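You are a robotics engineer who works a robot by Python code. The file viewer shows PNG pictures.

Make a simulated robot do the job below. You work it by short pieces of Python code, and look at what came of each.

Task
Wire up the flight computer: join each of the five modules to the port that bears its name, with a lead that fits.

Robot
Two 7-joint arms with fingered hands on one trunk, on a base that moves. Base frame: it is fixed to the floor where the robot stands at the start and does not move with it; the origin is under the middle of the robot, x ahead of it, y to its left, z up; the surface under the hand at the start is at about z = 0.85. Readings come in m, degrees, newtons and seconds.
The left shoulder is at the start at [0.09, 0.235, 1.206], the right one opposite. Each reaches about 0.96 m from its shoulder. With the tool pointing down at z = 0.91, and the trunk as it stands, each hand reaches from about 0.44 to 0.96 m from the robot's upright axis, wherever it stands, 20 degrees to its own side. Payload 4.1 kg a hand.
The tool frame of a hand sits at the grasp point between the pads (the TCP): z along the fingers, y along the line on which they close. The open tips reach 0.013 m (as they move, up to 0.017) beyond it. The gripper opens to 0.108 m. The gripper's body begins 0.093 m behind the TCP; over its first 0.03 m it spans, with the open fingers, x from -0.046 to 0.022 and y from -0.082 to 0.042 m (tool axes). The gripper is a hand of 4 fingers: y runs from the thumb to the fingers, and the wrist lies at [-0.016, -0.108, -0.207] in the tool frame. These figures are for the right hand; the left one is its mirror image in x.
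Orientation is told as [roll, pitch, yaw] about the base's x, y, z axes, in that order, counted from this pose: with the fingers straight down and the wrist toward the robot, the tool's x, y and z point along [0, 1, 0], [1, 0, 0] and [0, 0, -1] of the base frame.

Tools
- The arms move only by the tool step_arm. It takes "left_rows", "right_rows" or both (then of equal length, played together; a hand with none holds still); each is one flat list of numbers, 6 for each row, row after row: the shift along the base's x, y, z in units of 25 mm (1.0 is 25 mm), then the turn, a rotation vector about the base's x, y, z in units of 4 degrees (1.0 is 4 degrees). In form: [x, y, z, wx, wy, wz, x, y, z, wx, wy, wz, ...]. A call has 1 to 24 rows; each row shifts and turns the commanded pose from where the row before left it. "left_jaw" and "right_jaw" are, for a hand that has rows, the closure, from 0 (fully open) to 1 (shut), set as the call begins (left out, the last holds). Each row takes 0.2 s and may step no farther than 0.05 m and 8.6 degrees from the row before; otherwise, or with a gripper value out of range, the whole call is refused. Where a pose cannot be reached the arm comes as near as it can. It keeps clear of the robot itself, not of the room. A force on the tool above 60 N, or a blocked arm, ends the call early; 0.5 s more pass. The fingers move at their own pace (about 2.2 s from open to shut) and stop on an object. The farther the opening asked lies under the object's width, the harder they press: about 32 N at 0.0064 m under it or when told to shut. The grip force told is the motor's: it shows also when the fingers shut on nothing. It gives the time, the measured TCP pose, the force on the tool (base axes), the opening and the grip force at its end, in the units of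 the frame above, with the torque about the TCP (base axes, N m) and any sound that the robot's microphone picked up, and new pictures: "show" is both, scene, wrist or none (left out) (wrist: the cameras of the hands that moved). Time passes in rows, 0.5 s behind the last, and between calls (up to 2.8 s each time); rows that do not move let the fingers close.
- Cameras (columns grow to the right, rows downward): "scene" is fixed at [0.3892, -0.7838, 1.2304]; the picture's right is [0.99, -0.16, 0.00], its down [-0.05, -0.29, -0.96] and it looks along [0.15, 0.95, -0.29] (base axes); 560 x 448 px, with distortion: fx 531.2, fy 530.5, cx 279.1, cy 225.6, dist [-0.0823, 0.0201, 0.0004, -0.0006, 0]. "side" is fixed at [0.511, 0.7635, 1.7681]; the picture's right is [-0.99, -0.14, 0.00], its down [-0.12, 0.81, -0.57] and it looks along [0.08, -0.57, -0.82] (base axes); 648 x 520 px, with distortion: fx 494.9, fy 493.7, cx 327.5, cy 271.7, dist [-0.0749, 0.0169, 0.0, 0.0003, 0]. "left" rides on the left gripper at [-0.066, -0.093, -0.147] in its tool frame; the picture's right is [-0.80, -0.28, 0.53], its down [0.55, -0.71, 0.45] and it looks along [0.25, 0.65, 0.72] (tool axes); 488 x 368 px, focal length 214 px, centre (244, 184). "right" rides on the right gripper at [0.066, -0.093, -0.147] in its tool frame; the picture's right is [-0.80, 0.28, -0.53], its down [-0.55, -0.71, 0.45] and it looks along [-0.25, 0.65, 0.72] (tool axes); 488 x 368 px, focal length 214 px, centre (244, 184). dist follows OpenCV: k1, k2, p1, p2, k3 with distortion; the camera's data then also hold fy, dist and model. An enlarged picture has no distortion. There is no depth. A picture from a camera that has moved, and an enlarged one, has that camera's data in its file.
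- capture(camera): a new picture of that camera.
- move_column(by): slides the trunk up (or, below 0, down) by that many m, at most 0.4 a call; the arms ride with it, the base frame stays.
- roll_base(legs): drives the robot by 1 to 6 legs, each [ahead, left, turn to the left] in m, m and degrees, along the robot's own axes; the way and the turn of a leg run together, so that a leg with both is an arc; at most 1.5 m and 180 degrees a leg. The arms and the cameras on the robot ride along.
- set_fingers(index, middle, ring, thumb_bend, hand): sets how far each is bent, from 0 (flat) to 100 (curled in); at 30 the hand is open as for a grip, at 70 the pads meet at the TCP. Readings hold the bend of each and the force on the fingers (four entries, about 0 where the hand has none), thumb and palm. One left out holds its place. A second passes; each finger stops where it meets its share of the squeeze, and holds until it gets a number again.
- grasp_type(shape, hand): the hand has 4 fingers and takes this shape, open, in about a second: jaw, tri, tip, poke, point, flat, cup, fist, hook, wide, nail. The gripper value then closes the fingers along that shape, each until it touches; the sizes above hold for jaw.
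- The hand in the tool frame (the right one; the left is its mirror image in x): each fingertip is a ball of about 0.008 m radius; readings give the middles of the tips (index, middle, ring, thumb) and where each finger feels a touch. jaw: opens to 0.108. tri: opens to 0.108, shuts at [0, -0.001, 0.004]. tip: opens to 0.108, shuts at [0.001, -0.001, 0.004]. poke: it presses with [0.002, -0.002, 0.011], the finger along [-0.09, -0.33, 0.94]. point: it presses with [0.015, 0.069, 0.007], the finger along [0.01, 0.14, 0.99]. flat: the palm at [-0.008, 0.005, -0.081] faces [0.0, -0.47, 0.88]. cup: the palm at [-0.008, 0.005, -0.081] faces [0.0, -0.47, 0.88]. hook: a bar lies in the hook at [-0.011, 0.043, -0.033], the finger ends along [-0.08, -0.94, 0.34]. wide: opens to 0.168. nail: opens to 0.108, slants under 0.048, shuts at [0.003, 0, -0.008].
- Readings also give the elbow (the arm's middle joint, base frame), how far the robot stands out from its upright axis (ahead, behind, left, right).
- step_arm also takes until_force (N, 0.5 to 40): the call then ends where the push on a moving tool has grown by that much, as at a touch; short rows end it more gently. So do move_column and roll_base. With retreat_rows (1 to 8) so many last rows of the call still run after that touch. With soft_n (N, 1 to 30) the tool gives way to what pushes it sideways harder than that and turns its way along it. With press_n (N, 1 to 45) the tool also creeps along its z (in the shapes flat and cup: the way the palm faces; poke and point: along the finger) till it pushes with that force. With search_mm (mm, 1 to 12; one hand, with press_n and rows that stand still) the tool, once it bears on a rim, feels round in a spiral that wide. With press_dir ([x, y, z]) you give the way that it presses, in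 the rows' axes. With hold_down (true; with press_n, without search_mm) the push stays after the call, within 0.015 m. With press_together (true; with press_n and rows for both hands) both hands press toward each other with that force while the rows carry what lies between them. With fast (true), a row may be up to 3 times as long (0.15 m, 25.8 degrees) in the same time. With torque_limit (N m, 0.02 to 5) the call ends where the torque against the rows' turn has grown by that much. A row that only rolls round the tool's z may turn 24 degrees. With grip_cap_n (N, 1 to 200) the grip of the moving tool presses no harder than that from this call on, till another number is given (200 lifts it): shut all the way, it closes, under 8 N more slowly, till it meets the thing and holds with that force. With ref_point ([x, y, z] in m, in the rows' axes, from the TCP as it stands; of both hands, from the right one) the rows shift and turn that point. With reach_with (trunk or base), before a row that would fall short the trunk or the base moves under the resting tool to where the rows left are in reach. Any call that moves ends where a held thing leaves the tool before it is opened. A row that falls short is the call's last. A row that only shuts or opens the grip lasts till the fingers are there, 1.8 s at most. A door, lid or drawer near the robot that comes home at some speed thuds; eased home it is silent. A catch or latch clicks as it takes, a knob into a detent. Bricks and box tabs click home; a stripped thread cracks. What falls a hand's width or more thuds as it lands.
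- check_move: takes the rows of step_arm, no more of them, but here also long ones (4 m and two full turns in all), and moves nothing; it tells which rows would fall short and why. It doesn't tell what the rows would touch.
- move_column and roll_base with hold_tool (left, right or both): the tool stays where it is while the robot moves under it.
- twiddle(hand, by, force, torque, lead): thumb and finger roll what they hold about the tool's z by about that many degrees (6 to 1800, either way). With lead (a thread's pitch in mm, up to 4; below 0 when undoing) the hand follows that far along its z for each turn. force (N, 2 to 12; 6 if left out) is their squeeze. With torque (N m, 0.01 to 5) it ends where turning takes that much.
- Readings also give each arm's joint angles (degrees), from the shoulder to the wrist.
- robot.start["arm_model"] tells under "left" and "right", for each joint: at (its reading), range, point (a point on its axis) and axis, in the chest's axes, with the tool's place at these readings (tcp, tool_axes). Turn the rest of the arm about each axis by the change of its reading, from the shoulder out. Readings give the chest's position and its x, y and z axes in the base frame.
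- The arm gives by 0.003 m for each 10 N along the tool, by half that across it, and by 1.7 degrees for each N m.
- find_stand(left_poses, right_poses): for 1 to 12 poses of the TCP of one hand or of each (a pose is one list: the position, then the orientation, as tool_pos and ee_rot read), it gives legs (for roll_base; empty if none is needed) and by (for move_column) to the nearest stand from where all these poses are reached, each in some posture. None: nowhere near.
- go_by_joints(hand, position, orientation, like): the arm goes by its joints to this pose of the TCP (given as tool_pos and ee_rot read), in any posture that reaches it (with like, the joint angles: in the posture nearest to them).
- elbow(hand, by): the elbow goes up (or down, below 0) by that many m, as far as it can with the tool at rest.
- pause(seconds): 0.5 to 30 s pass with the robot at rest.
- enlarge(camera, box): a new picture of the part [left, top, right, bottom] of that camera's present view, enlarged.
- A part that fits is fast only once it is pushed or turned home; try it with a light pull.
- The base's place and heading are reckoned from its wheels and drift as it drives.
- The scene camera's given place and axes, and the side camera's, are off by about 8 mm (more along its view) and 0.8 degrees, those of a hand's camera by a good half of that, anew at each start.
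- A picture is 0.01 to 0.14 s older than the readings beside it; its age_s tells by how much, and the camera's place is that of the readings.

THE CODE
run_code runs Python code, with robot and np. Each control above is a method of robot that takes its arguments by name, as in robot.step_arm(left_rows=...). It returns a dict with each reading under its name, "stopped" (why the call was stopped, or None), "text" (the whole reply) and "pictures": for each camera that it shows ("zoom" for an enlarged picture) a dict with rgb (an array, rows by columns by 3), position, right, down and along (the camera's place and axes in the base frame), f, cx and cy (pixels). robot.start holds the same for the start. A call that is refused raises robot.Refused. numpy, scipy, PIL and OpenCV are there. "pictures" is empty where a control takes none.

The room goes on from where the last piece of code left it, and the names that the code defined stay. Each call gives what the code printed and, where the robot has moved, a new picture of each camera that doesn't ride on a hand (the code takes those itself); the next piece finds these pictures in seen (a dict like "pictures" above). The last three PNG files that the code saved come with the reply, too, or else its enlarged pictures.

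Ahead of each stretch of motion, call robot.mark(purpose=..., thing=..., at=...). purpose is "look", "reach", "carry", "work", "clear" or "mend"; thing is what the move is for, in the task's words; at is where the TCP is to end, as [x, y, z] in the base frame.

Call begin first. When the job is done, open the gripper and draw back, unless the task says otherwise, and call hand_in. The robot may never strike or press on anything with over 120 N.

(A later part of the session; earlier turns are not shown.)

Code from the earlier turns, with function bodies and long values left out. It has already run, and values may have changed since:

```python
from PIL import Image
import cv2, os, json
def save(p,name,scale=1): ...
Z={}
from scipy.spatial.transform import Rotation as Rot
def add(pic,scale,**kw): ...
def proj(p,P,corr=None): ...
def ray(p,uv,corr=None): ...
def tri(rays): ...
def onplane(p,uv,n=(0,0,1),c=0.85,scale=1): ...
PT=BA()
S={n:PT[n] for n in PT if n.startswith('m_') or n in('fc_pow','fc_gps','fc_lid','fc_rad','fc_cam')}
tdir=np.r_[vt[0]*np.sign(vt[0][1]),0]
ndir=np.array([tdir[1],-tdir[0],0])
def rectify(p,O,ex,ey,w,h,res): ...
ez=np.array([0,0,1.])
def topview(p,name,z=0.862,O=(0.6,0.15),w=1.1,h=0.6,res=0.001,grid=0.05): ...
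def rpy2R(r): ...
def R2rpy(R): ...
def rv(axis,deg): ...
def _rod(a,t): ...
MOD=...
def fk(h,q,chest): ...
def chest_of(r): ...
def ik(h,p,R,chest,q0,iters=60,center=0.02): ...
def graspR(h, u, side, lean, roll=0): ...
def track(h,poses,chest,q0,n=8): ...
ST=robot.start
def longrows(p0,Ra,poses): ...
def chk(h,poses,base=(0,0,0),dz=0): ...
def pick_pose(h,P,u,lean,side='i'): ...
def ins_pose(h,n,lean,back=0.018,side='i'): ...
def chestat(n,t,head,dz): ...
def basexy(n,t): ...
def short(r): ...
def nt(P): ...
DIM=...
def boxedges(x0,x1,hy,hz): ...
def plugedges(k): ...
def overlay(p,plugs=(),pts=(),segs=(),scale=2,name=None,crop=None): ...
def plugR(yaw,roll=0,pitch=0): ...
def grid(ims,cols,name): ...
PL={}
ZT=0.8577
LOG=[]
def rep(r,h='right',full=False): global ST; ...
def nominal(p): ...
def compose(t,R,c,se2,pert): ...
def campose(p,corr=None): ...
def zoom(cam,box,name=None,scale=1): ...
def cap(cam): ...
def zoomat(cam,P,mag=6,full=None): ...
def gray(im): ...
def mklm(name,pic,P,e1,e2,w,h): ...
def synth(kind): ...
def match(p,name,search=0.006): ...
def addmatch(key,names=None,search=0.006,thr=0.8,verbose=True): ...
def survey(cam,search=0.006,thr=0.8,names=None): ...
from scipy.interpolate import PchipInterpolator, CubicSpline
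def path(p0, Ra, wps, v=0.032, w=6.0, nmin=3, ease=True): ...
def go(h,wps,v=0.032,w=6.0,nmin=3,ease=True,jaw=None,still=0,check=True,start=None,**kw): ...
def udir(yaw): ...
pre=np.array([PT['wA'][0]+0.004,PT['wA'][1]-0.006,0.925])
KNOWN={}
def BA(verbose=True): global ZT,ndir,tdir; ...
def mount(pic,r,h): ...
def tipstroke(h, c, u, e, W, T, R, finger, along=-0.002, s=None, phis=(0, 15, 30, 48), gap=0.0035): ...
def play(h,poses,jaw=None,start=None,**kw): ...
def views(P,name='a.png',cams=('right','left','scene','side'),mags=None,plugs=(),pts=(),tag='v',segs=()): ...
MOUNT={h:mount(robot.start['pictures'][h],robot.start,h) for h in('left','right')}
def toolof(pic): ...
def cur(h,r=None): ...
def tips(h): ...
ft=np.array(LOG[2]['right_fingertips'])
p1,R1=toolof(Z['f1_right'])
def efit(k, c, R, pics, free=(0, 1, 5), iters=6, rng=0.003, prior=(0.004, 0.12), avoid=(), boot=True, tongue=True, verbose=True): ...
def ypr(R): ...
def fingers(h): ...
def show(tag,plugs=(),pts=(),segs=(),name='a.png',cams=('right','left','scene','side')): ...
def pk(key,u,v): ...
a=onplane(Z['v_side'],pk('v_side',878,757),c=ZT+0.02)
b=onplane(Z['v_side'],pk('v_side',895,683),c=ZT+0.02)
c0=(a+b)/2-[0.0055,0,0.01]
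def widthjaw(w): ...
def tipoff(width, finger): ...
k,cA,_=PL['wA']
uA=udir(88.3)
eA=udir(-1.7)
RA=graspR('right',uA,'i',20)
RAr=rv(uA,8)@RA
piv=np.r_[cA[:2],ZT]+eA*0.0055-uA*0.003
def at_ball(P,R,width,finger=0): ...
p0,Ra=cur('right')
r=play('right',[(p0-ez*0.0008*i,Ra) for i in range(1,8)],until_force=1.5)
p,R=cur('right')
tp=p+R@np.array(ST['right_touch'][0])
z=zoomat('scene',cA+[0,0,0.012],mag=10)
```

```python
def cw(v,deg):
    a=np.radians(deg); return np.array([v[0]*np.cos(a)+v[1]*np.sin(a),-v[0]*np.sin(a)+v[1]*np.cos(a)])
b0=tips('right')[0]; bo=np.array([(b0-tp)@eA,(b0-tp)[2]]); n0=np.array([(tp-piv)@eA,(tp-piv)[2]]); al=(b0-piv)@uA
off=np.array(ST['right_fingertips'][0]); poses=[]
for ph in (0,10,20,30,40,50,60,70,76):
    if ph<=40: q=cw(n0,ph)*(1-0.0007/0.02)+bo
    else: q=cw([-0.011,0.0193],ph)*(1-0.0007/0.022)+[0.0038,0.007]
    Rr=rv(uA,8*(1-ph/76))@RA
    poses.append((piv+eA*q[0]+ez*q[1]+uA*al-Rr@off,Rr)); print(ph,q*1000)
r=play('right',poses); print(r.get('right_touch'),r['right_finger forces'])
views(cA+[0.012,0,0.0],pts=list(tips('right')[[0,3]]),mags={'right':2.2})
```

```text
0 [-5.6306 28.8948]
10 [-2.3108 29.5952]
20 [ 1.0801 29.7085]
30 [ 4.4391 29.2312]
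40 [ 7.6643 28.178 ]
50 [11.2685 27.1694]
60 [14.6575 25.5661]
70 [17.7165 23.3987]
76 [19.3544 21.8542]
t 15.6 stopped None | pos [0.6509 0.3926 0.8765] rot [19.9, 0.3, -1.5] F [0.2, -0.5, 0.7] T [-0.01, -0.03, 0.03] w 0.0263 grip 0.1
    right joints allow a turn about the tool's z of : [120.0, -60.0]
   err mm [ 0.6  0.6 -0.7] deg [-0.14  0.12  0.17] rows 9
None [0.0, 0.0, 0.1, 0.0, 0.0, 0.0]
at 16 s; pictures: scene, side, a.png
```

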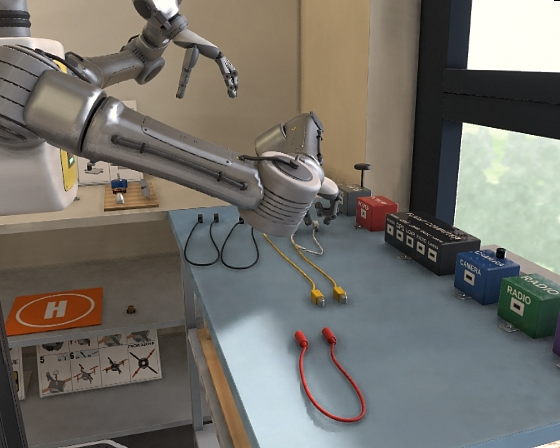

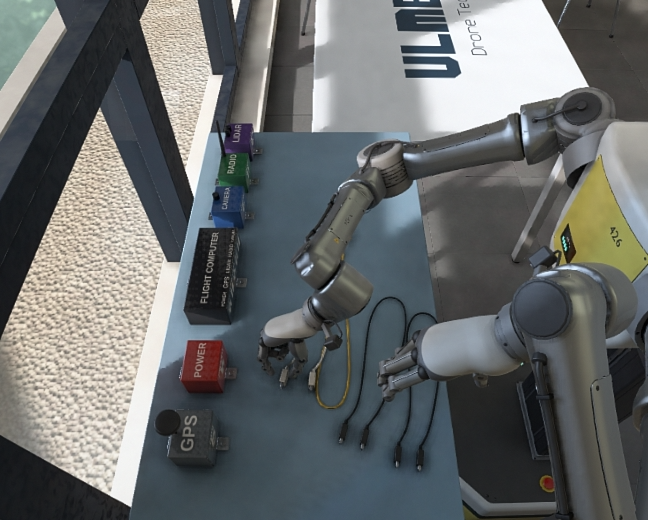

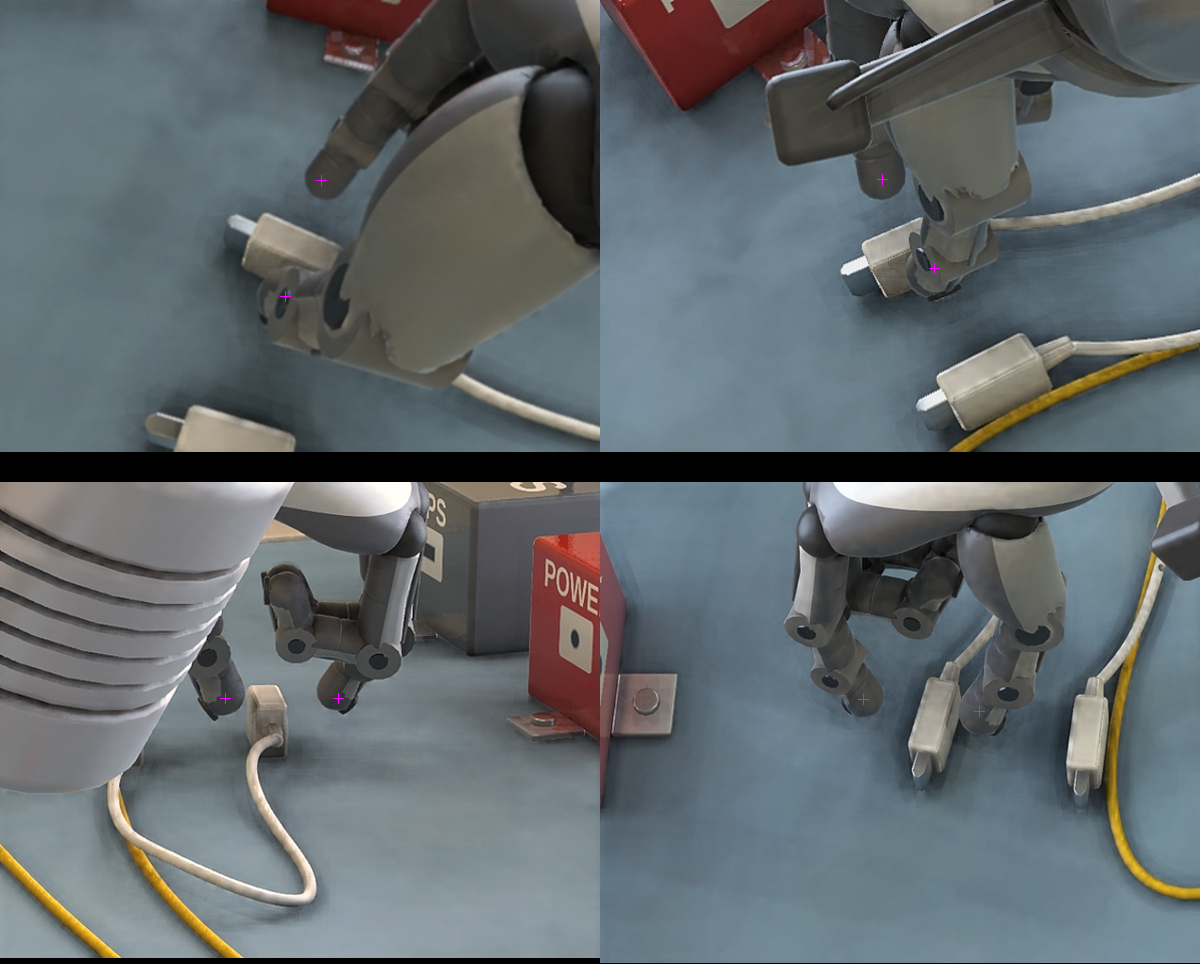

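```python
PL['wA']=efit('w',PL['wA'][1],plugR(86,90),[Z['v_'+c] for c in('right','left','scene','side')],avoid=fingers('right'))
PL['wB']=efit('w',PL['wB'][1],PL['wB'][2],[Z['v_'+c] for c in('left','side')],avoid=fingers('right'))
show('v',[PL['wA'],PL['wB']])
z=zoomat('side',np.array([0.61,0.31,0.86]),mag=3.5); save(z,'b.png',1.6)
z=zoomat('left',np.array([0.61,0.31,0.86]),mag=3); save(z,'c.png',2)
print(ST['right_elbow'])
```

```text
fit w [0.6452 0.3962 0.862 ] yaw,pitch,roll [85. -0. 90.] n 181 inl 0.90
fit w [0.5894 0.3945 0.862 ] yaw,pitch,roll [91.7  0.  90. ] n 125 inl 0.96
[0.4964, -0.0239, 1.0466]
at 16 s; pictures: a.png, b.png, c.png
```

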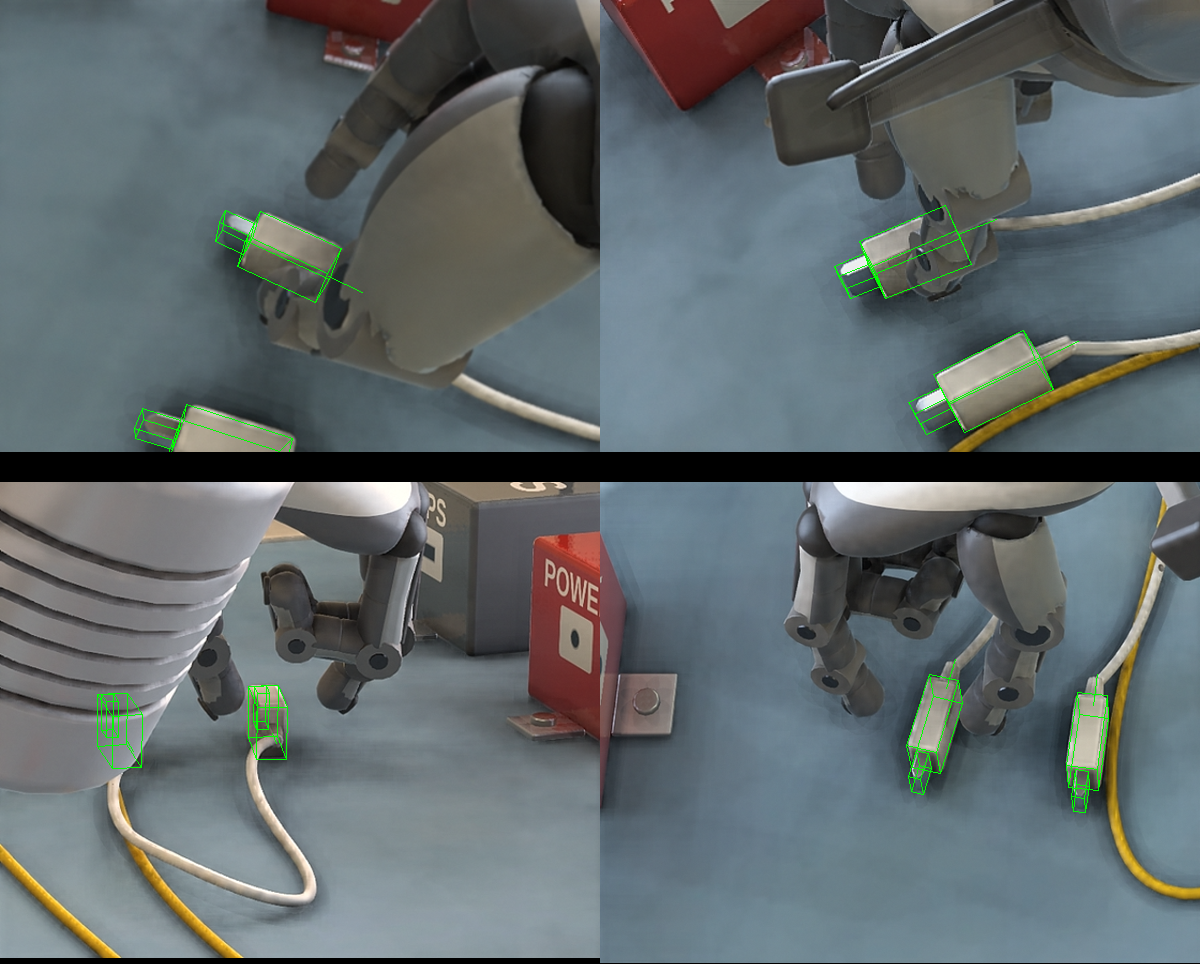

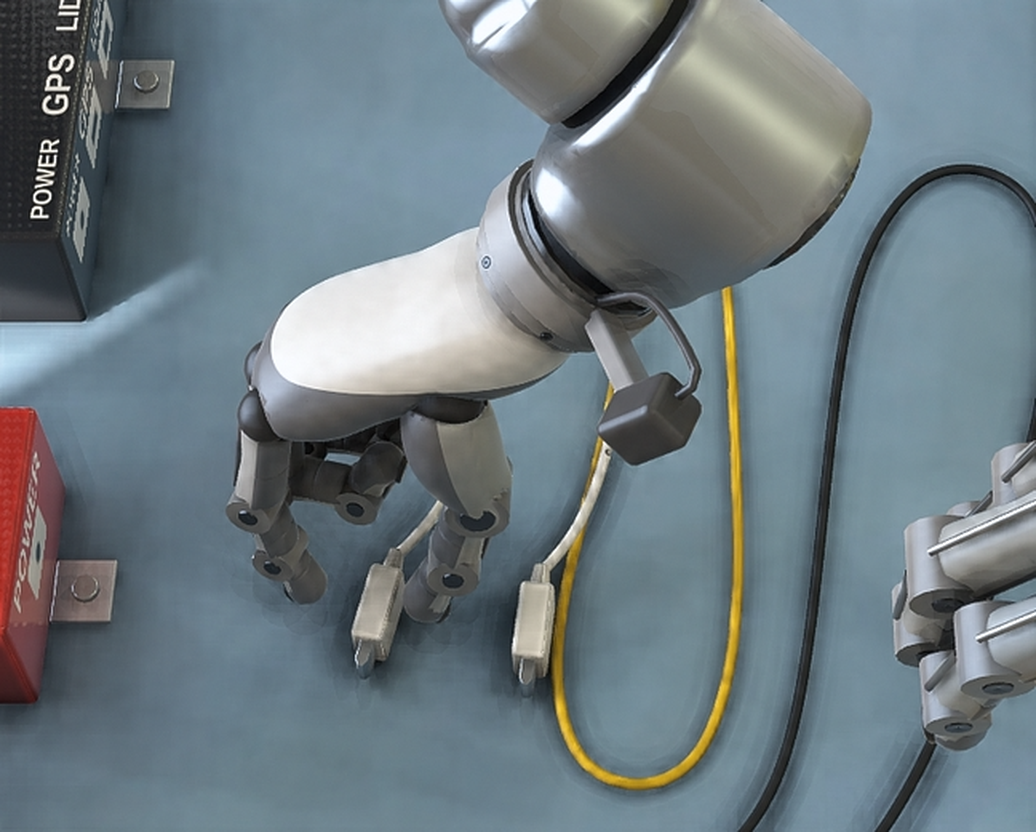

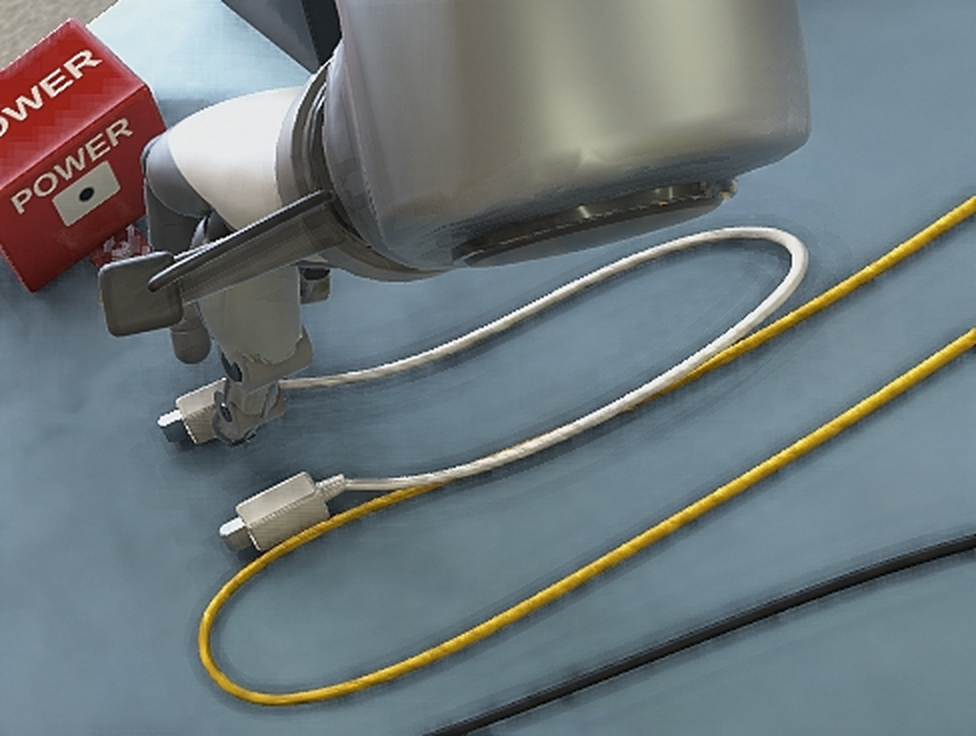

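```python
z=zoom('scene',[265,205,335,261]); a=np.asarray(Z['s_wh']['rgb']).astype(float); b=np.asarray(z['rgb']).astype(float)
Image.fromarray(((a+b)/2).astype(np.uint8)).resize((1120,890),Image.BICUBIC).save('a.png')
zl=zoomat('left',np.array([0.61,0.31,0.86]),mag=3)
i1=topview(Z['d_all'],None,z=ZT+0.006,O=(0.61,0.32),w=0.3,h=0.16,res=0.0003); i2=topview(zl,None,z=ZT+0.006,O=(0.61,0.32),w=0.3,h=0.16,res=0.0003)
grid([i1,i2],1,'b.png')
```

```text
at 16 s; pictures: a.png, b.png
```

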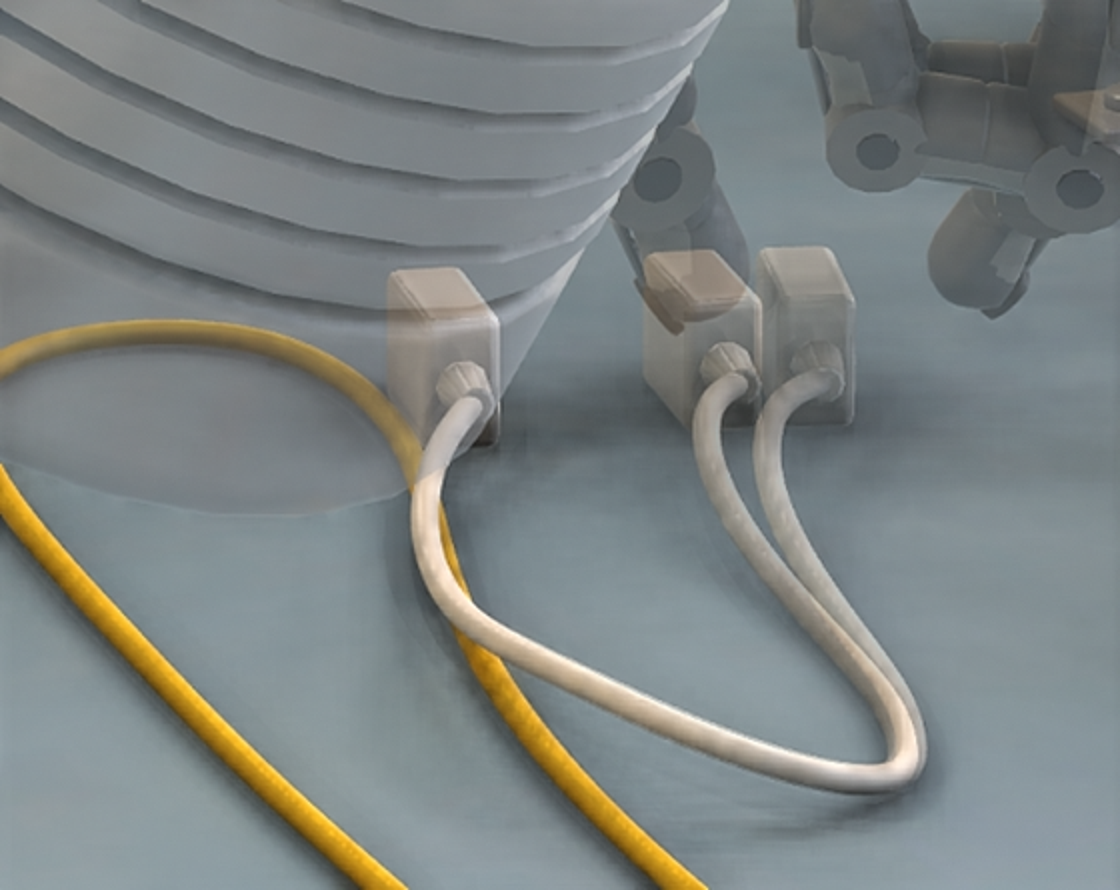

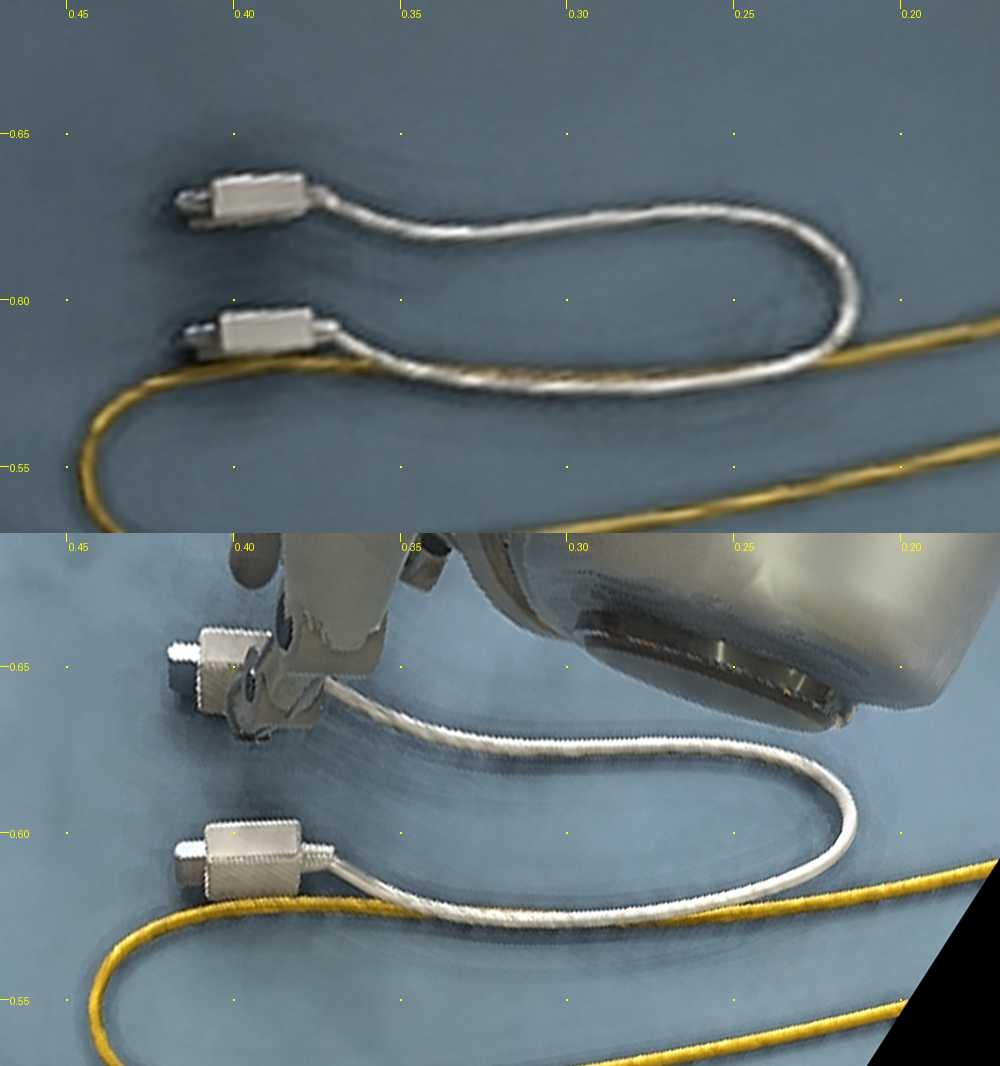

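```python
def giverR(Rp,lean=22,h='left',up=1):
    # thin pinch; approach from the plug's +y (up=1) or -y side, index toward the cord, wrist leaning toward the tip
    u=Rp[:,0]; a=Rp[:,1]*up; x=u if h=='left' else -u; z=-a; y=np.cross(z,x)
    return rv(np.cross(-u,a),lean)@np.array([x,y,z]).T
def takerR(Rp,lean=25,h='right',up=1):
    # wide pinch; approach from the plug's +z side, index toward the tip, wrist leaning back
    u=Rp[:,0]; a=Rp[:,2]*up; x=u if h=='right' else -u; z=-a; y=np.cross(z,x)
    return rv(np.cross(u,a),lean)@np.array([x,y,z]).T
def pinch(h): return np.array([0.0005 if h=='left' else -0.0005,-0.0007,0.0038])
def at_pinch(h,P,R): return (P-R@pinch(h),R)
def chk2(L=None,Rr=None):
    a={}
    if L: a['left_rows']=longrows(*cur('left'),L)
    if Rr: a['right_rows']=longrows(*cur('right'),Rr)
    t=robot.check_move(**a)['text']; return '\n'.join(l[:400] for l in t.split('\n') if 'fingertips' not in l)
k,cA,RpA=PL['wA']
print('pick',R2rpy(giverR(RpA)))
for H in ([0.60,0.33,0.99],[0.62,0.25,0.99]):
  H=np.array(H)
  for al in (45,60,75):
    RpH=plugR(95,90-al); print(H,al,'yp',RpH[:,1],'giver',R2rpy(giverR(RpH)),'taker',R2rpy(takerR(RpH)))
    g=at_pinch('left',H+RpH[:,0]*0.008,giverR(RpH)); t=at_pinch('right',H-RpH[:,0]*0.0045,takerR(RpH)); t0=(t[0]-t[1][:,2]*0.06,t[1])
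    pk_=at_pinch('left',cA+RpA[:,0]*0.008+0.002*ez,giverR(RpA)); pk0=(pk_[0]+0.08*ez,pk_[1])
    wait=(t0[0]+[0,-0.12,0.02],t0[1]); ins=at_pinch('right',S['fc_cam']-0.0185*ndir,takerR(plugR(8.57)))
    g2=(g[0]+[-0.1,0.2,0.08],g[1])
    print('   ',chk2([pk0,pk_,pk0,g,g,g,g2,g2,g2],[wait,wait,wait,wait,t0,t,t,(ins[0]-0.05*ndir+0.03*ez,ins[1]),ins]))
```

```text
pick [-22.      -0.      -5.0455]
[0.6  0.33 0.99] 45 yp [-0.7044 -0.0616  0.7071] giver [-22. -45.   5.] taker [25. 45.  5.]
    every row is in reach
[0.6  0.33 0.99] 60 yp [-0.8627 -0.0755  0.5   ] giver [-22. -60.   5.] taker [25. 30.  5.]
    every row is in reach
[0.6  0.33 0.99] 75 yp [-0.9623 -0.0842  0.2588] giver [-22. -75.   5.] taker [25. 15.  5.]
    every row is in reach
[0.62 0.25 0.99] 45 yp [-0.7044 -0.0616  0.7071] giver [-22. -45.   5.] taker [25. 45.  5.]
    left hand would fall short: row 4, 5, 6, 7 (row 4: joint 5 at its end (1 is at the shoulder); short by 0.042 m and 12.0 degrees; another posture of the arm reaches the last pose; with reach_with the robot looks for a place from which the rows are in reach)
[0.62 0.25 0.99] 60 yp [-0.8627 -0.0755  0.5   ] giver [-22. -60.   5.] taker [25. 30.  5.]
    left hand would fall short: row 4, 5, 6, 7 (row 4: joint 5, 7 at its end (1 is at the shoulder); short by 0.031 m and 12.0 degrees; another posture of the arm reaches the last pose; with reach_with the robot looks for a place from which the rows are in reach)
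[0.62 0.25 0.99] 75 yp [-0.9623 -0.0842  0.2588] giver [-22. -75.   5.] taker [25. 15.  5.]
    left hand would fall short: row 4, 5, 6, 7 (row 4: joint 5, 7 at its end (1 is at the shoulder); short by 0.036 m and 17.0 degrees; another posture of the arm reaches the last pose; with reach_with the robot looks for a place from which the rows are in reach)
at 16 s; pictures: scene, side
```

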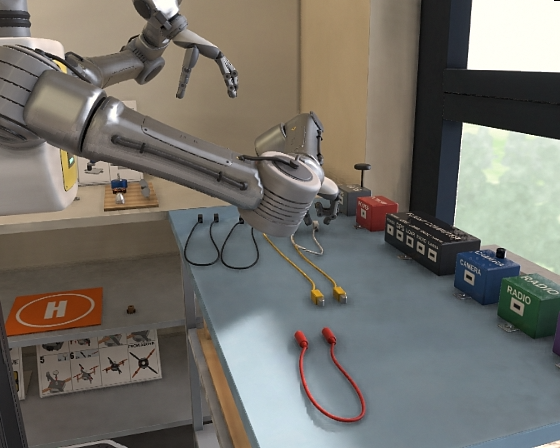

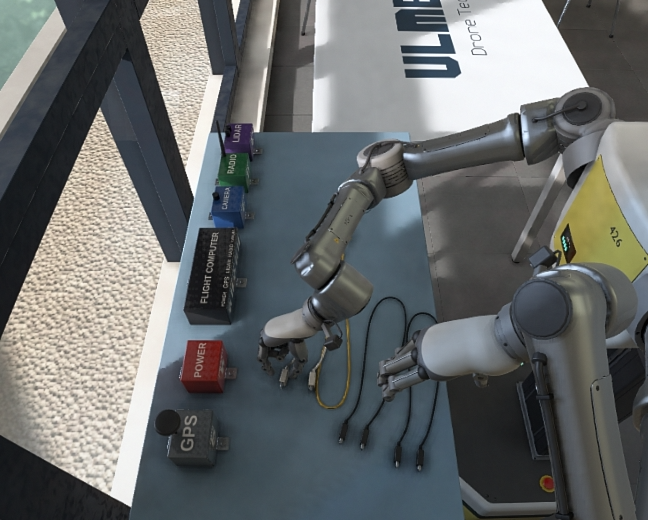

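```python
def qnow(h): return np.array(ST[h+'_joint angles'],float)
def margin(h,q): m=MOD[h]['rg']; return np.minimum(q-m[:,0],m[:,1]-q).min()
ch=chest_of(ST)
for H in ([0.60,0.38,0.99],[0.62,0.28,0.99]):
  H=np.array(H)
  for yaw in (75,95):
   for al in (30,45,60):
    RpH=plugR(yaw,90-al)
    g=at_pinch('left',H+RpH[:,0]*0.008,giverR(RpH,20)); t=at_pinch('right',H-RpH[:,0]*0.0045,takerR(RpH))
    a=track('left',[g],ch,qnow('left'),n=5)[0]; b=track('right',[t],ch,qnow('right'),n=5)[0]
    print(H[:2],yaw,al,'L',np.round(a[0]),'e%.0f'%(a[1]*1000),'elb %.2f wr %.2f'%(a[3][3,2],a[3][5,2]),'| R',np.round(b[0]),'e%.0f'%(b[1]*1000),'elb %.2f'%b[3][3,2])
```

```text
[0.6  0.38] 75 30 L [  49.   67.  -49.  116. -132.   27. -128.] e0 elb 1.13 wr 1.10 | R [ 77.  30. -67.  66. -74.  76. -91.] e0 elb 1.15
[0.6  0.38] 75 45 L [  30.   59.  -32.  117. -144.   19. -135.] e0 elb 1.03 wr 1.05 | R [ 81.  33. -70.  76. -85.  71. -82.] e0 elb 1.19
[0.6  0.38] 75 60 L [  19.   51.  -26.  114. -147.    4. -147.] e0 elb 0.97 wr 0.99 | R [ 87.  34. -75.  86. -98.  68. -72.] e0 elb 1.23
[0.6  0.38] 95 30 L [  47.   60.  -44.  129. -158.   59. -100.] e0 elb 1.09 wr 1.10 | R [  81.   23.  -70.   50.  -68.   86. -117.] e0 elb 1.17
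[0.6  0.38] 95 45 L [  14.   28.   -9.  129. -162.   50. -149.] e0 elb 0.87 wr 1.05 | R [  82.   29.  -71.   65.  -78.   76. -110.] e0 elb 1.19
[0.6  0.38] 95 60 L [   5.   21.   -8.  125. -162.   26. -163.] e0 elb 0.84 wr 0.99 | R [  85.   33.  -73.   78.  -90.   67. -101.] e0 elb 1.21
[0.62 0.28] 75 30 L [  55.   52.  -51.  116. -145.   41. -117.] e0 elb 1.09 wr 1.10 | R [ 73.  42. -66.  72. -71.  78. -97.] e0 elb 1.16
[0.62 0.28] 75 45 L [  35.   43.  -34.  118. -156.   34. -133.] e0 elb 0.98 wr 1.05 | R [ 77.  45. -69.  83. -83.  72. -89.] e0 elb 1.19
[0.62 0.28] 75 60 L [  22.   34.  -26.  114. -155.   16. -152.] e0 elb 0.90 wr 0.99 | R [ 82.  48. -73.  93. -96.  68. -79.] e0 elb 1.22
[0.62 0.28] 95 30 L [  61.   47.  -56.  125. -162.   71.  -93.] e2 elb 1.11 wr 1.11 | R [  78.   35.  -71.   58.  -66.   88. -121.] e0 elb 1.17
[0.62 0.28] 95 45 L [  14.    5.   -8.  123. -162.   51. -170.] e6 elb 0.83 wr 1.05 | R [  78.   41.  -70.   72.  -76.   77. -116.] e0 elb 1.19
[0.62 0.28] 95 60 L [  10.   11.  -14.  120. -162.   27. -170.] e7 elb 0.83 wr 0.99 | R [  80.   46.  -71.   85.  -88.   67. -108.] e0 elb 1.21
at 16 s; pictures: none, as the robot has not moved
```

```python
def pathn(p0,Ra,wps,v=0.032,w=6.0,n=None,ease=True,nmin=3):
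    ps=[p0]+[np.array(a,float) for a,_ in wps]; Rs=[Ra]+[b for _,b in wps]
    vs=np.broadcast_to(v,len(wps))
    ws=[Rot.from_matrix(Rs[i+1]@Rs[i].T).as_rotvec() for i in range(len(wps))]
    d=np.array([max(np.linalg.norm(ps[i+1]-ps[i])/vs[i],np.degrees(np.linalg.norm(ws[i]))/w,0.3) for i in range(len(wps))]); s=np.r_[0,np.cumsum(d)]
    f=PchipInterpolator(s,np.array(ps)) if len(wps)>1 else (lambda x:ps[0]+(ps[1]-ps[0])*x/s[1])
    if n is None: n=max(nmin,int(np.ceil(s[-1]+(1.7 if ease else 0))))
    vel=np.ones(n)
    if ease and n>=3:
        vel[0]=0.45;vel[-1]=0.3
        if n>=5: vel[1]=0.85;vel[-2]=0.7
    u=np.cumsum(vel)/vel.sum()*s[-1]; out=[]
    for x in u:
        i=min(np.searchsorted(s,x,side='right')-1,len(wps)-1); a=(x-s[i])/d[i]
        out.append((np.array(f(min(x,s[-1]))),Rot.from_rotvec(ws[i]*a).as_matrix()@Rs[i]))
    return out
def rep(r,h='right',full=False):
    global ST
    ST=r; LOG.append(r)
    for hh in ([h] if isinstance(h,str) else h):
        print('t',r['clock'],hh,'pos',np.array(r[hh+'_tool_pos']),'rot',r[hh+'_ee_rot'],'F',r[hh+'_contact_force'],'T',r[hh+'_wrist_torque'],'w',r[hh+'_width'],'grip',r[hh+'_finger_force'],'ff',r[hh+'_finger forces'][0],r[hh+'_finger forces'][4],'elb z',r[hh+'_elbow'][2])
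    if r['stopped']: print('   STOPPED:',r['stopped'])
    for k in r:
        if k not in robot.start and 'joints allow' not in k and not k.startswith('stopped'): print('   ',k,':',r[k])
    if full: print(r['text'])
    return r
def go2(left=None,right=None,lj=None,rj=None,v=0.032,w=6.0,dl=0,dr=0,still=0,check=True,dry=False,**kw):
    W={h:x for h,x in(('left',left),('right',right)) if x}; S0={h:cur(h) for h in W}; dly=dict(left=dl,right=dr)
    vv={h:(v[h] if isinstance(v,dict) else v) for h in W}
    Pp={h:[S0[h]]*dly[h]+pathn(*S0[h],W[h],vv[h],w) for h in W}; n=max(len(p) for p in Pp.values())+still
    for h in W: Pp[h]+=[Pp[h][-1]]*(n-len(Pp[h]))
    if check:
        st=max(1,(n+21)//22); c=robot.check_move(**{h+'_rows':longrows(*S0[h],Pp[h][st-1::st]+[Pp[h][-1]]) for h in W})
        if 'short' in c['text']:
            print('NOT MOVED:',c['text'][:900]); 
            if not dry: raise RuntimeError('out of reach')
    if dry:
        for h in W:
            tr=track(h,Pp[h],chest_of(ST),qnow(h),n=1); print(h,'rows',n,'end q',np.round(tr[-1][0]),'min elbow z %.2f'%min(t[3][3,2] for t in tr),'max e %.0f'%max(t[1]*1000 for t in tr))
        return Pp
    for i in range(0,n,24):
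        a={h+'_rows':longrows(*(S0[h] if i==0 else Pp[h][i-1]),Pp[h][i:i+24]) for h in W}
        if i==0:
            if lj is not None: a['left_jaw']=float(lj)
            if rj is not None: a['right_jaw']=float(rj)
        r=rep(robot.step_arm(**a,**kw),list(W))
        if r['stopped']: break
    for h in W:
        p,R=cur(h); print('   err',h,np.round((p-Pp[h][-1][0])*1000,1),'deg',np.round(np.degrees(Rot.from_matrix(R@Pp[h][-1][1].T).as_rotvec()),2),'rows',n)
    return r
H=np.array([0.62,0.37,0.965]); RpH=plugR(80,60)
tk=at_pinch('right',H-RpH[:,0]*0.0045,takerR(RpH)); wait=(tk[0]-tk[1][:,2]*0.05+[0,-0.10,0.0],tk[1])
gR=giverR(RpA,20); gp=at_pinch('left',cA+RpA[:,0]*0.008+0.002*ez,gR); gpre=(gp[0]+0.045*ez,gR)
p0,Ra=cur('right')
Rw=[(p0+[0,-0.012,0.04],Ra),wait]; Lw=[(gpre[0]+[-0.03,0.02,0.07],gR),gpre]
go2(Lw,Rw,dl=2,dry=True)
robot.mark(purpose='reach',thing='white lead (CAMERA), first plug',at=[float(x) for x in gp[0]])
rep(robot.grasp_type(shape='tip',hand='left'),'left')
go2(Lw,Rw,lj=widthjaw(0.024),rj=widthjaw(0.034),dl=2)
print(ST['left_fingertips'],ST['left_joint angles'],ST['right_joint angles'])
survey('left',search=0.006); survey('right',search=0.006); BA(2)
views(cA+[0,0,0.02],pts=list(tips('left')[[0,3]]),plugs=[PL['wA']],mags={'left':2,'right':3})
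```

```text
left rows 16 end q [  75.   60.  -83.   93. -102.   34. -131.] min elbow z 1.21 max e 0
right rows 16 end q [  78.   43.  -78.   63.  -60.   78. -113.] min elbow z 1.12 max e 0
t 16.5 left pos [0.403  0.4908 1.1687] rot [0.0, 0.1, 8.8] F [-0.5, 0.6, 0.1] T [0.0, -0.03, 0.01] w 0.1043 grip 0.0 ff 0.0 0.1 elb z 1.2466
t 20.9 left pos [0.6472 0.4038 0.9127] rot [-20.2, -0.1, -4.8] F [0.0, 0.1, 0.3] T [0.0, 0.01, -0.01] w 0.0215 grip 0.0 ff 0.0 0.1 elb z 1.0507
t 20.9 right pos [0.6569 0.2355 0.9889] rot [25.2, 59.9, -9.9] F [1.3, -0.4, 0.0] T [0.01, 0.02, 0.01] w 0.0313 grip 0.0 ff 0.0 0.1 elb z 1.0744
   err left [ 0.9 -1.9  2.3] deg [-0.19 -0.11  0.03] rows 16
   err right [ 1.3  0.1 -0.7] deg [ 0.06 -0.18 -0.09] rows 16
[[-0.0002, 0.018, 0.0038], [0.0088, -0.0039, -0.0491], [0.0273, -0.0079, -0.0605], [0.0003, -0.0196, 0.0032]] [46.7, 48.5, -38.3, 95.1, -117.4, 60.8, -143.2] [61.0, 30.8, -31.4, 62.1, -97.8, 102.7, -107.9]
left survey fc_gps:0.98 fc_lid:0.97 fc_pow:0.98 fc_rad:0.97 t_f1:0.87 t_f2:0.86 t_p1:0.94 t_p3:0.95
right survey t_pow:0.95 t_p1:0.97 t_p3:0.98 t_p5:0.94
scene [ -6.   -1.3 -10.3] [-0.25 -0.46 -0.01] sd [2.2 2.1 1.8]
side [ 6.5  0.4 -7. ] [ 0.26 -0.2   0.11] sd [2.7 1.3 1.8]
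left [6.9 2.2 6.8] [ 0.11 -0.12  0.2 ] sd [0.8 0.7 0.9]
right [5.  1.6 7. ] [ 0.05  0.68 -0.06] sd [0.6 0.6 0.5]
  pert left0 [-0.2 -0.1  0.2] [-0.02 -0.01 -0.04]
  pert left@20.9 [ 0.   0.3 -0.4] [0.08 0.06 0.05]
  pert left@3.1 [ 0.2 -0.2 -0.1] [-0.01 -0.03 -0.02]
  pert left@6.8 [ 0.  -0.1  0. ] [-0.03 -0.01 -0.02]
  pert right0 [ 0.2  0.1 -0. ] [-0.01 -0.05 -0.01]
  pert right@20.9 [-0.4  0.3  0. ] [0.04 0.05 0.03]
  pert right@3.1 [-0.4 -0.1  0.3] [0.01 0.03 0.03]
  pert right@6.8 [ 0.4 -0.1  0. ] [-0.   -0.04 -0.05]
  known {'i1': array([ 0.2, -0.2, -0.5]), 'th1': array([-0.1,  0. , -0.2])}
BA ZS [0.8531 0.8855 0.9157] sdz 0.0005 rms 0.37 row 8.55 fc_lid [0.7976 0.1842 0.8856]
at 21 s; pictures: scene, side, a.png
```

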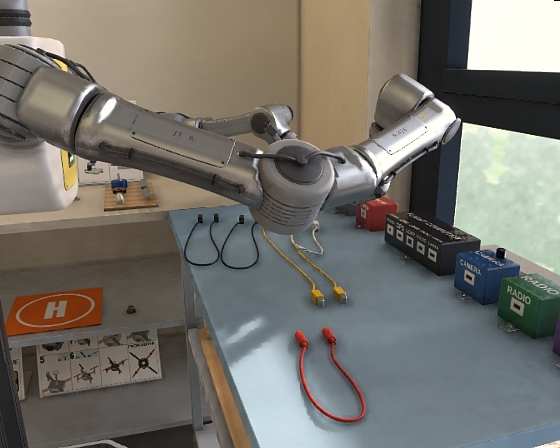

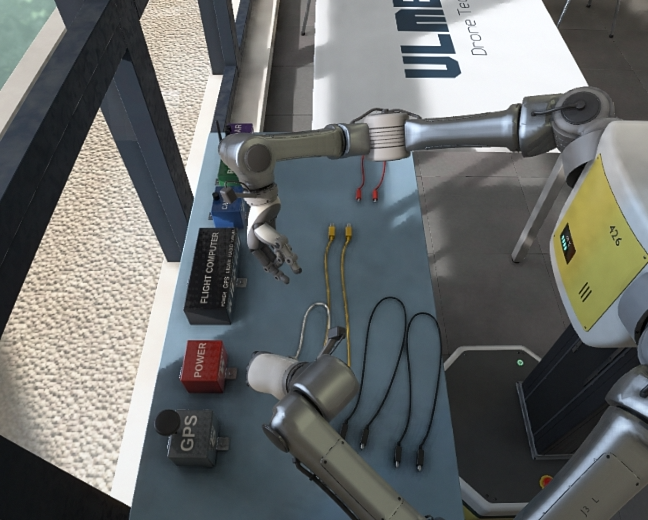

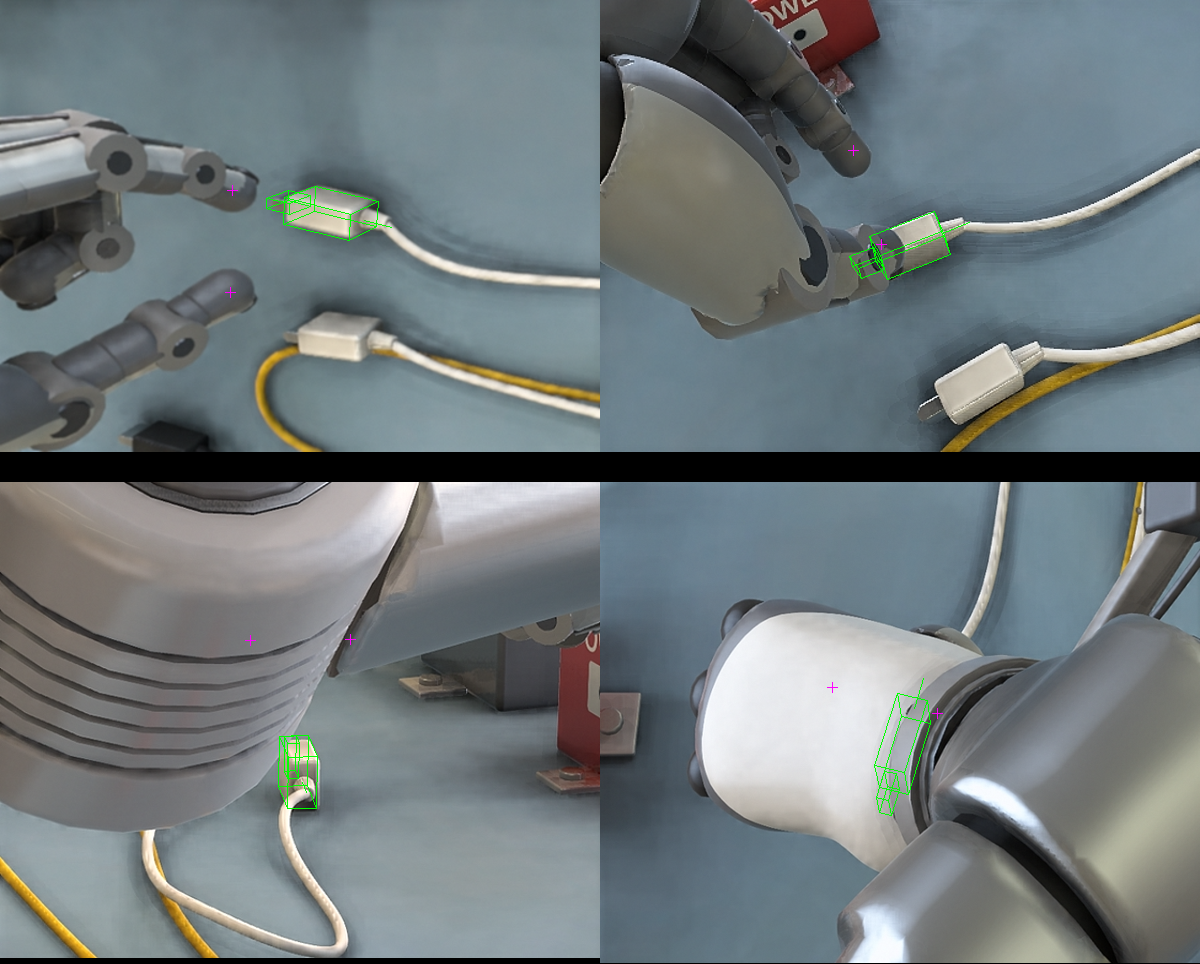

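```python
print('elbows',nt(np.array(ST['left_elbow'])),nt(np.array(ST['right_elbow'])))
for uv in [(306,222),(457,212),(308,155),(347,185),(420,190)]: print(uv,nt(onplane(Z['s_left'],uv,c=0.856,scale=2)))
for tt in (0.72,0.8): print(tt,nt(onplane(Z['s_left'],(345,121),n=tdir,c=tt,scale=2)),nt(onplane(Z['s_left'],(413,138),n=tdir,c=tt,scale=2)))
z=zoom('scene',[60,90,310,290],'a.png',2)
PL['wA']=efit('w',np.r_[PL['wA'][1][:2],ZT+0.01],PL['wA'][2],[Z['v_'+c] for c in('right','left')],avoid=fingers('left'))
```

```text
elbows [0.393 0.661 1.051] [ 0.479 -0.165  1.074]
(306, 222) [0.208 0.622 0.856]
(457, 212) [0.355 0.617 0.856]
(308, 155) [0.205 0.94  0.856]
(347, 185) [0.248 0.77  0.856]
(420, 190) [0.324 0.723 0.856]
0.72 [0.253 0.72  0.937] [0.32  0.72  0.914]
0.8 [0.252 0.8   0.921] [0.323 0.8   0.898]
fit w [0.6457 0.3964 0.8604] yaw,pitch,roll [85.7 -0.  90. ] n 95 inl 0.94
at 21 s; pictures: a.png
```

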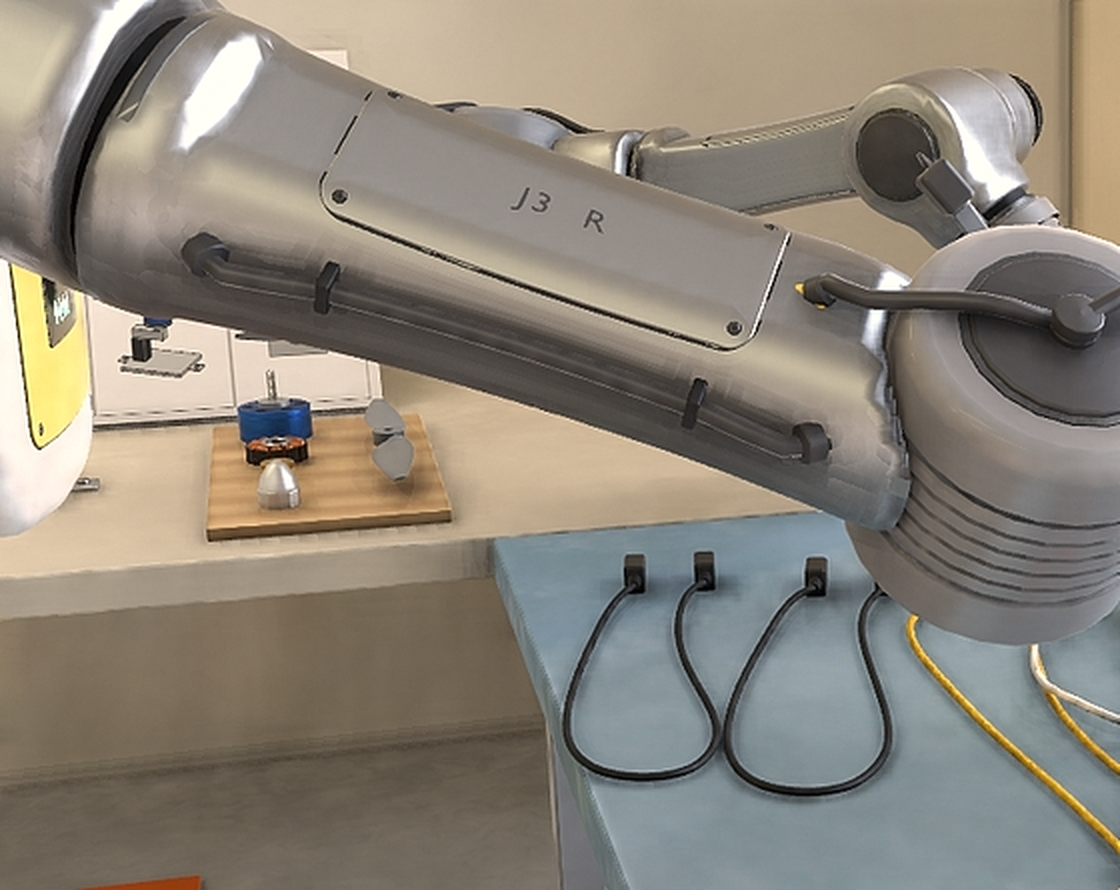

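```python
def ik2(h,p,R,chest,q0,wts=np.ones(7),lim=0.0,rest=0.0,iters=6):
    m=MOD[h]; q=np.array(q0,float); lo=m['rg'][:,0]+1; hi=m['rg'][:,1]-1; mid=(lo+hi)/2; half=(hi-lo)/2
    for it in range(iters):
        pp,RR,pts,axs=fk(h,q,chest)
        e=np.r_[p-pp,0.2*Rot.from_matrix(R@RR.T).as_rotvec()]
        J=np.vstack([np.cross(axs,pp-pts).T,0.2*axs.T])
        g=(-lim*((q-mid)/half)**5-rest*np.radians(q-m['at']))*(it==0)
        free=np.array(wts,float)
        for _ in range(3):
            Jp=(J*free).T@np.linalg.inv((J*free)@J.T+1e-5*np.eye(6)); gg=g*(free>0)
            dq=Jp@e+gg-Jp@(J@gg); dq*=min(1,0.3/(np.abs(dq).max()+1e-9))
            qn=q+np.degrees(dq); bad=((qn<lo)&(q<lo+0.01))|((qn>hi)&(q>hi-0.01))
            if not bad.any(): break
            free[bad]=0
        q=np.clip(qn,lo,hi)
    pp,RR,pts,axs=fk(h,q,chest)
    return q,np.linalg.norm(p-pp),np.degrees(np.linalg.norm(Rot.from_matrix(R@RR.T).as_rotvec())),pts
def sim(h,q0,poses,chest,**kw):
    q=np.array(q0,float); out=[]
    for p,R in poses:
        r=ik2(h,p,R,chest,q,**kw); q=r[0]; out.append(r)
    return out
cases=[('left',LOG[-2],LOG[-1],Lw),('right',LOG[-2],LOG[-1],Rw),('right',LOG[1],LOG[2],[(np.array([0.63,0.33,1.0]),graspR('right',udir(93.4),'i',20)),(pre,graspR('right',udir(93.4),'i',20))])]
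for h,a,b,W in cases:
    print(h,'true',b[h+'_joint angles'],b[h+'_elbow'][2])
    ps=pathn(*cur(h,a),W)
    for kw in [dict(),dict(lim=0.02),dict(rest=0.03),dict(rest=0.2),dict(wts=[.3,.3,.3,.3,1,1,1])]:
        r=sim(h,a[h+'_joint angles'],ps,chest_of(a),**kw)[-1]; print('   ',kw,np.round(r[0]),'%.3f'%r[3][3,2])
```

```text
left true [46.7, 48.5, -38.3, 95.1, -117.4, 60.8, -143.2] 1.0507
    {} [  45.   46.  -34.   94. -119.   64. -146.] 1.033
    {'lim': 0.02} [  46.   47.  -37.   94. -118.   62. -145.] 1.042
    {'rest': 0.03} [  45.   46.  -35.   94. -118.   63. -146.] 1.035
    {'rest': 0.2} [  46.   47.  -36.   94. -118.   62. -145.] 1.040
    {'wts': [0.3, 0.3, 0.3, 0.3, 1, 1, 1]} [  48.   49.  -40.   94. -116.   60. -144.] 1.055
right true [61.0, 30.8, -31.4, 62.1, -97.8, 102.7, -107.9] 1.0744
    {} [  62.   30.  -32.   60.  -98.  103. -109.] 1.076
    {'lim': 0.02} [  62.   31.  -34.   60.  -95.  101. -109.] 1.082
    {'rest': 0.03} [  62.   30.  -32.   60.  -98.  103. -109.] 1.076
    {'rest': 0.2} [  62.   31.  -33.   60.  -97.  102. -109.] 1.079
    {'wts': [0.3, 0.3, 0.3, 0.3, 1, 1, 1]} [  64.   33.  -39.   60.  -91.   98. -108.] 1.093
right true [64.6, 23.0, -52.3, 93.7, -145.1, 81.1, -97.1] 1.0699
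    {} [  64.   22.  -52.   92. -146.   80.  -98.] 1.066
    {'lim': 0.02} [  66.   23.  -54.   92. -144.   79.  -96.] 1.077
    {'rest': 0.03} [  64.   22.  -52.   92. -146.   80.  -98.] 1.065
    {'rest': 0.2} [  64.   22.  -51.   92. -146.   81.  -98.] 1.062
    {'wts': [0.3, 0.3, 0.3, 0.3, 1, 1, 1]} [  66.   23.  -55.   92. -144.   79.  -96.] 1.078
at 21 s; pictures: none, as the robot has not moved
```

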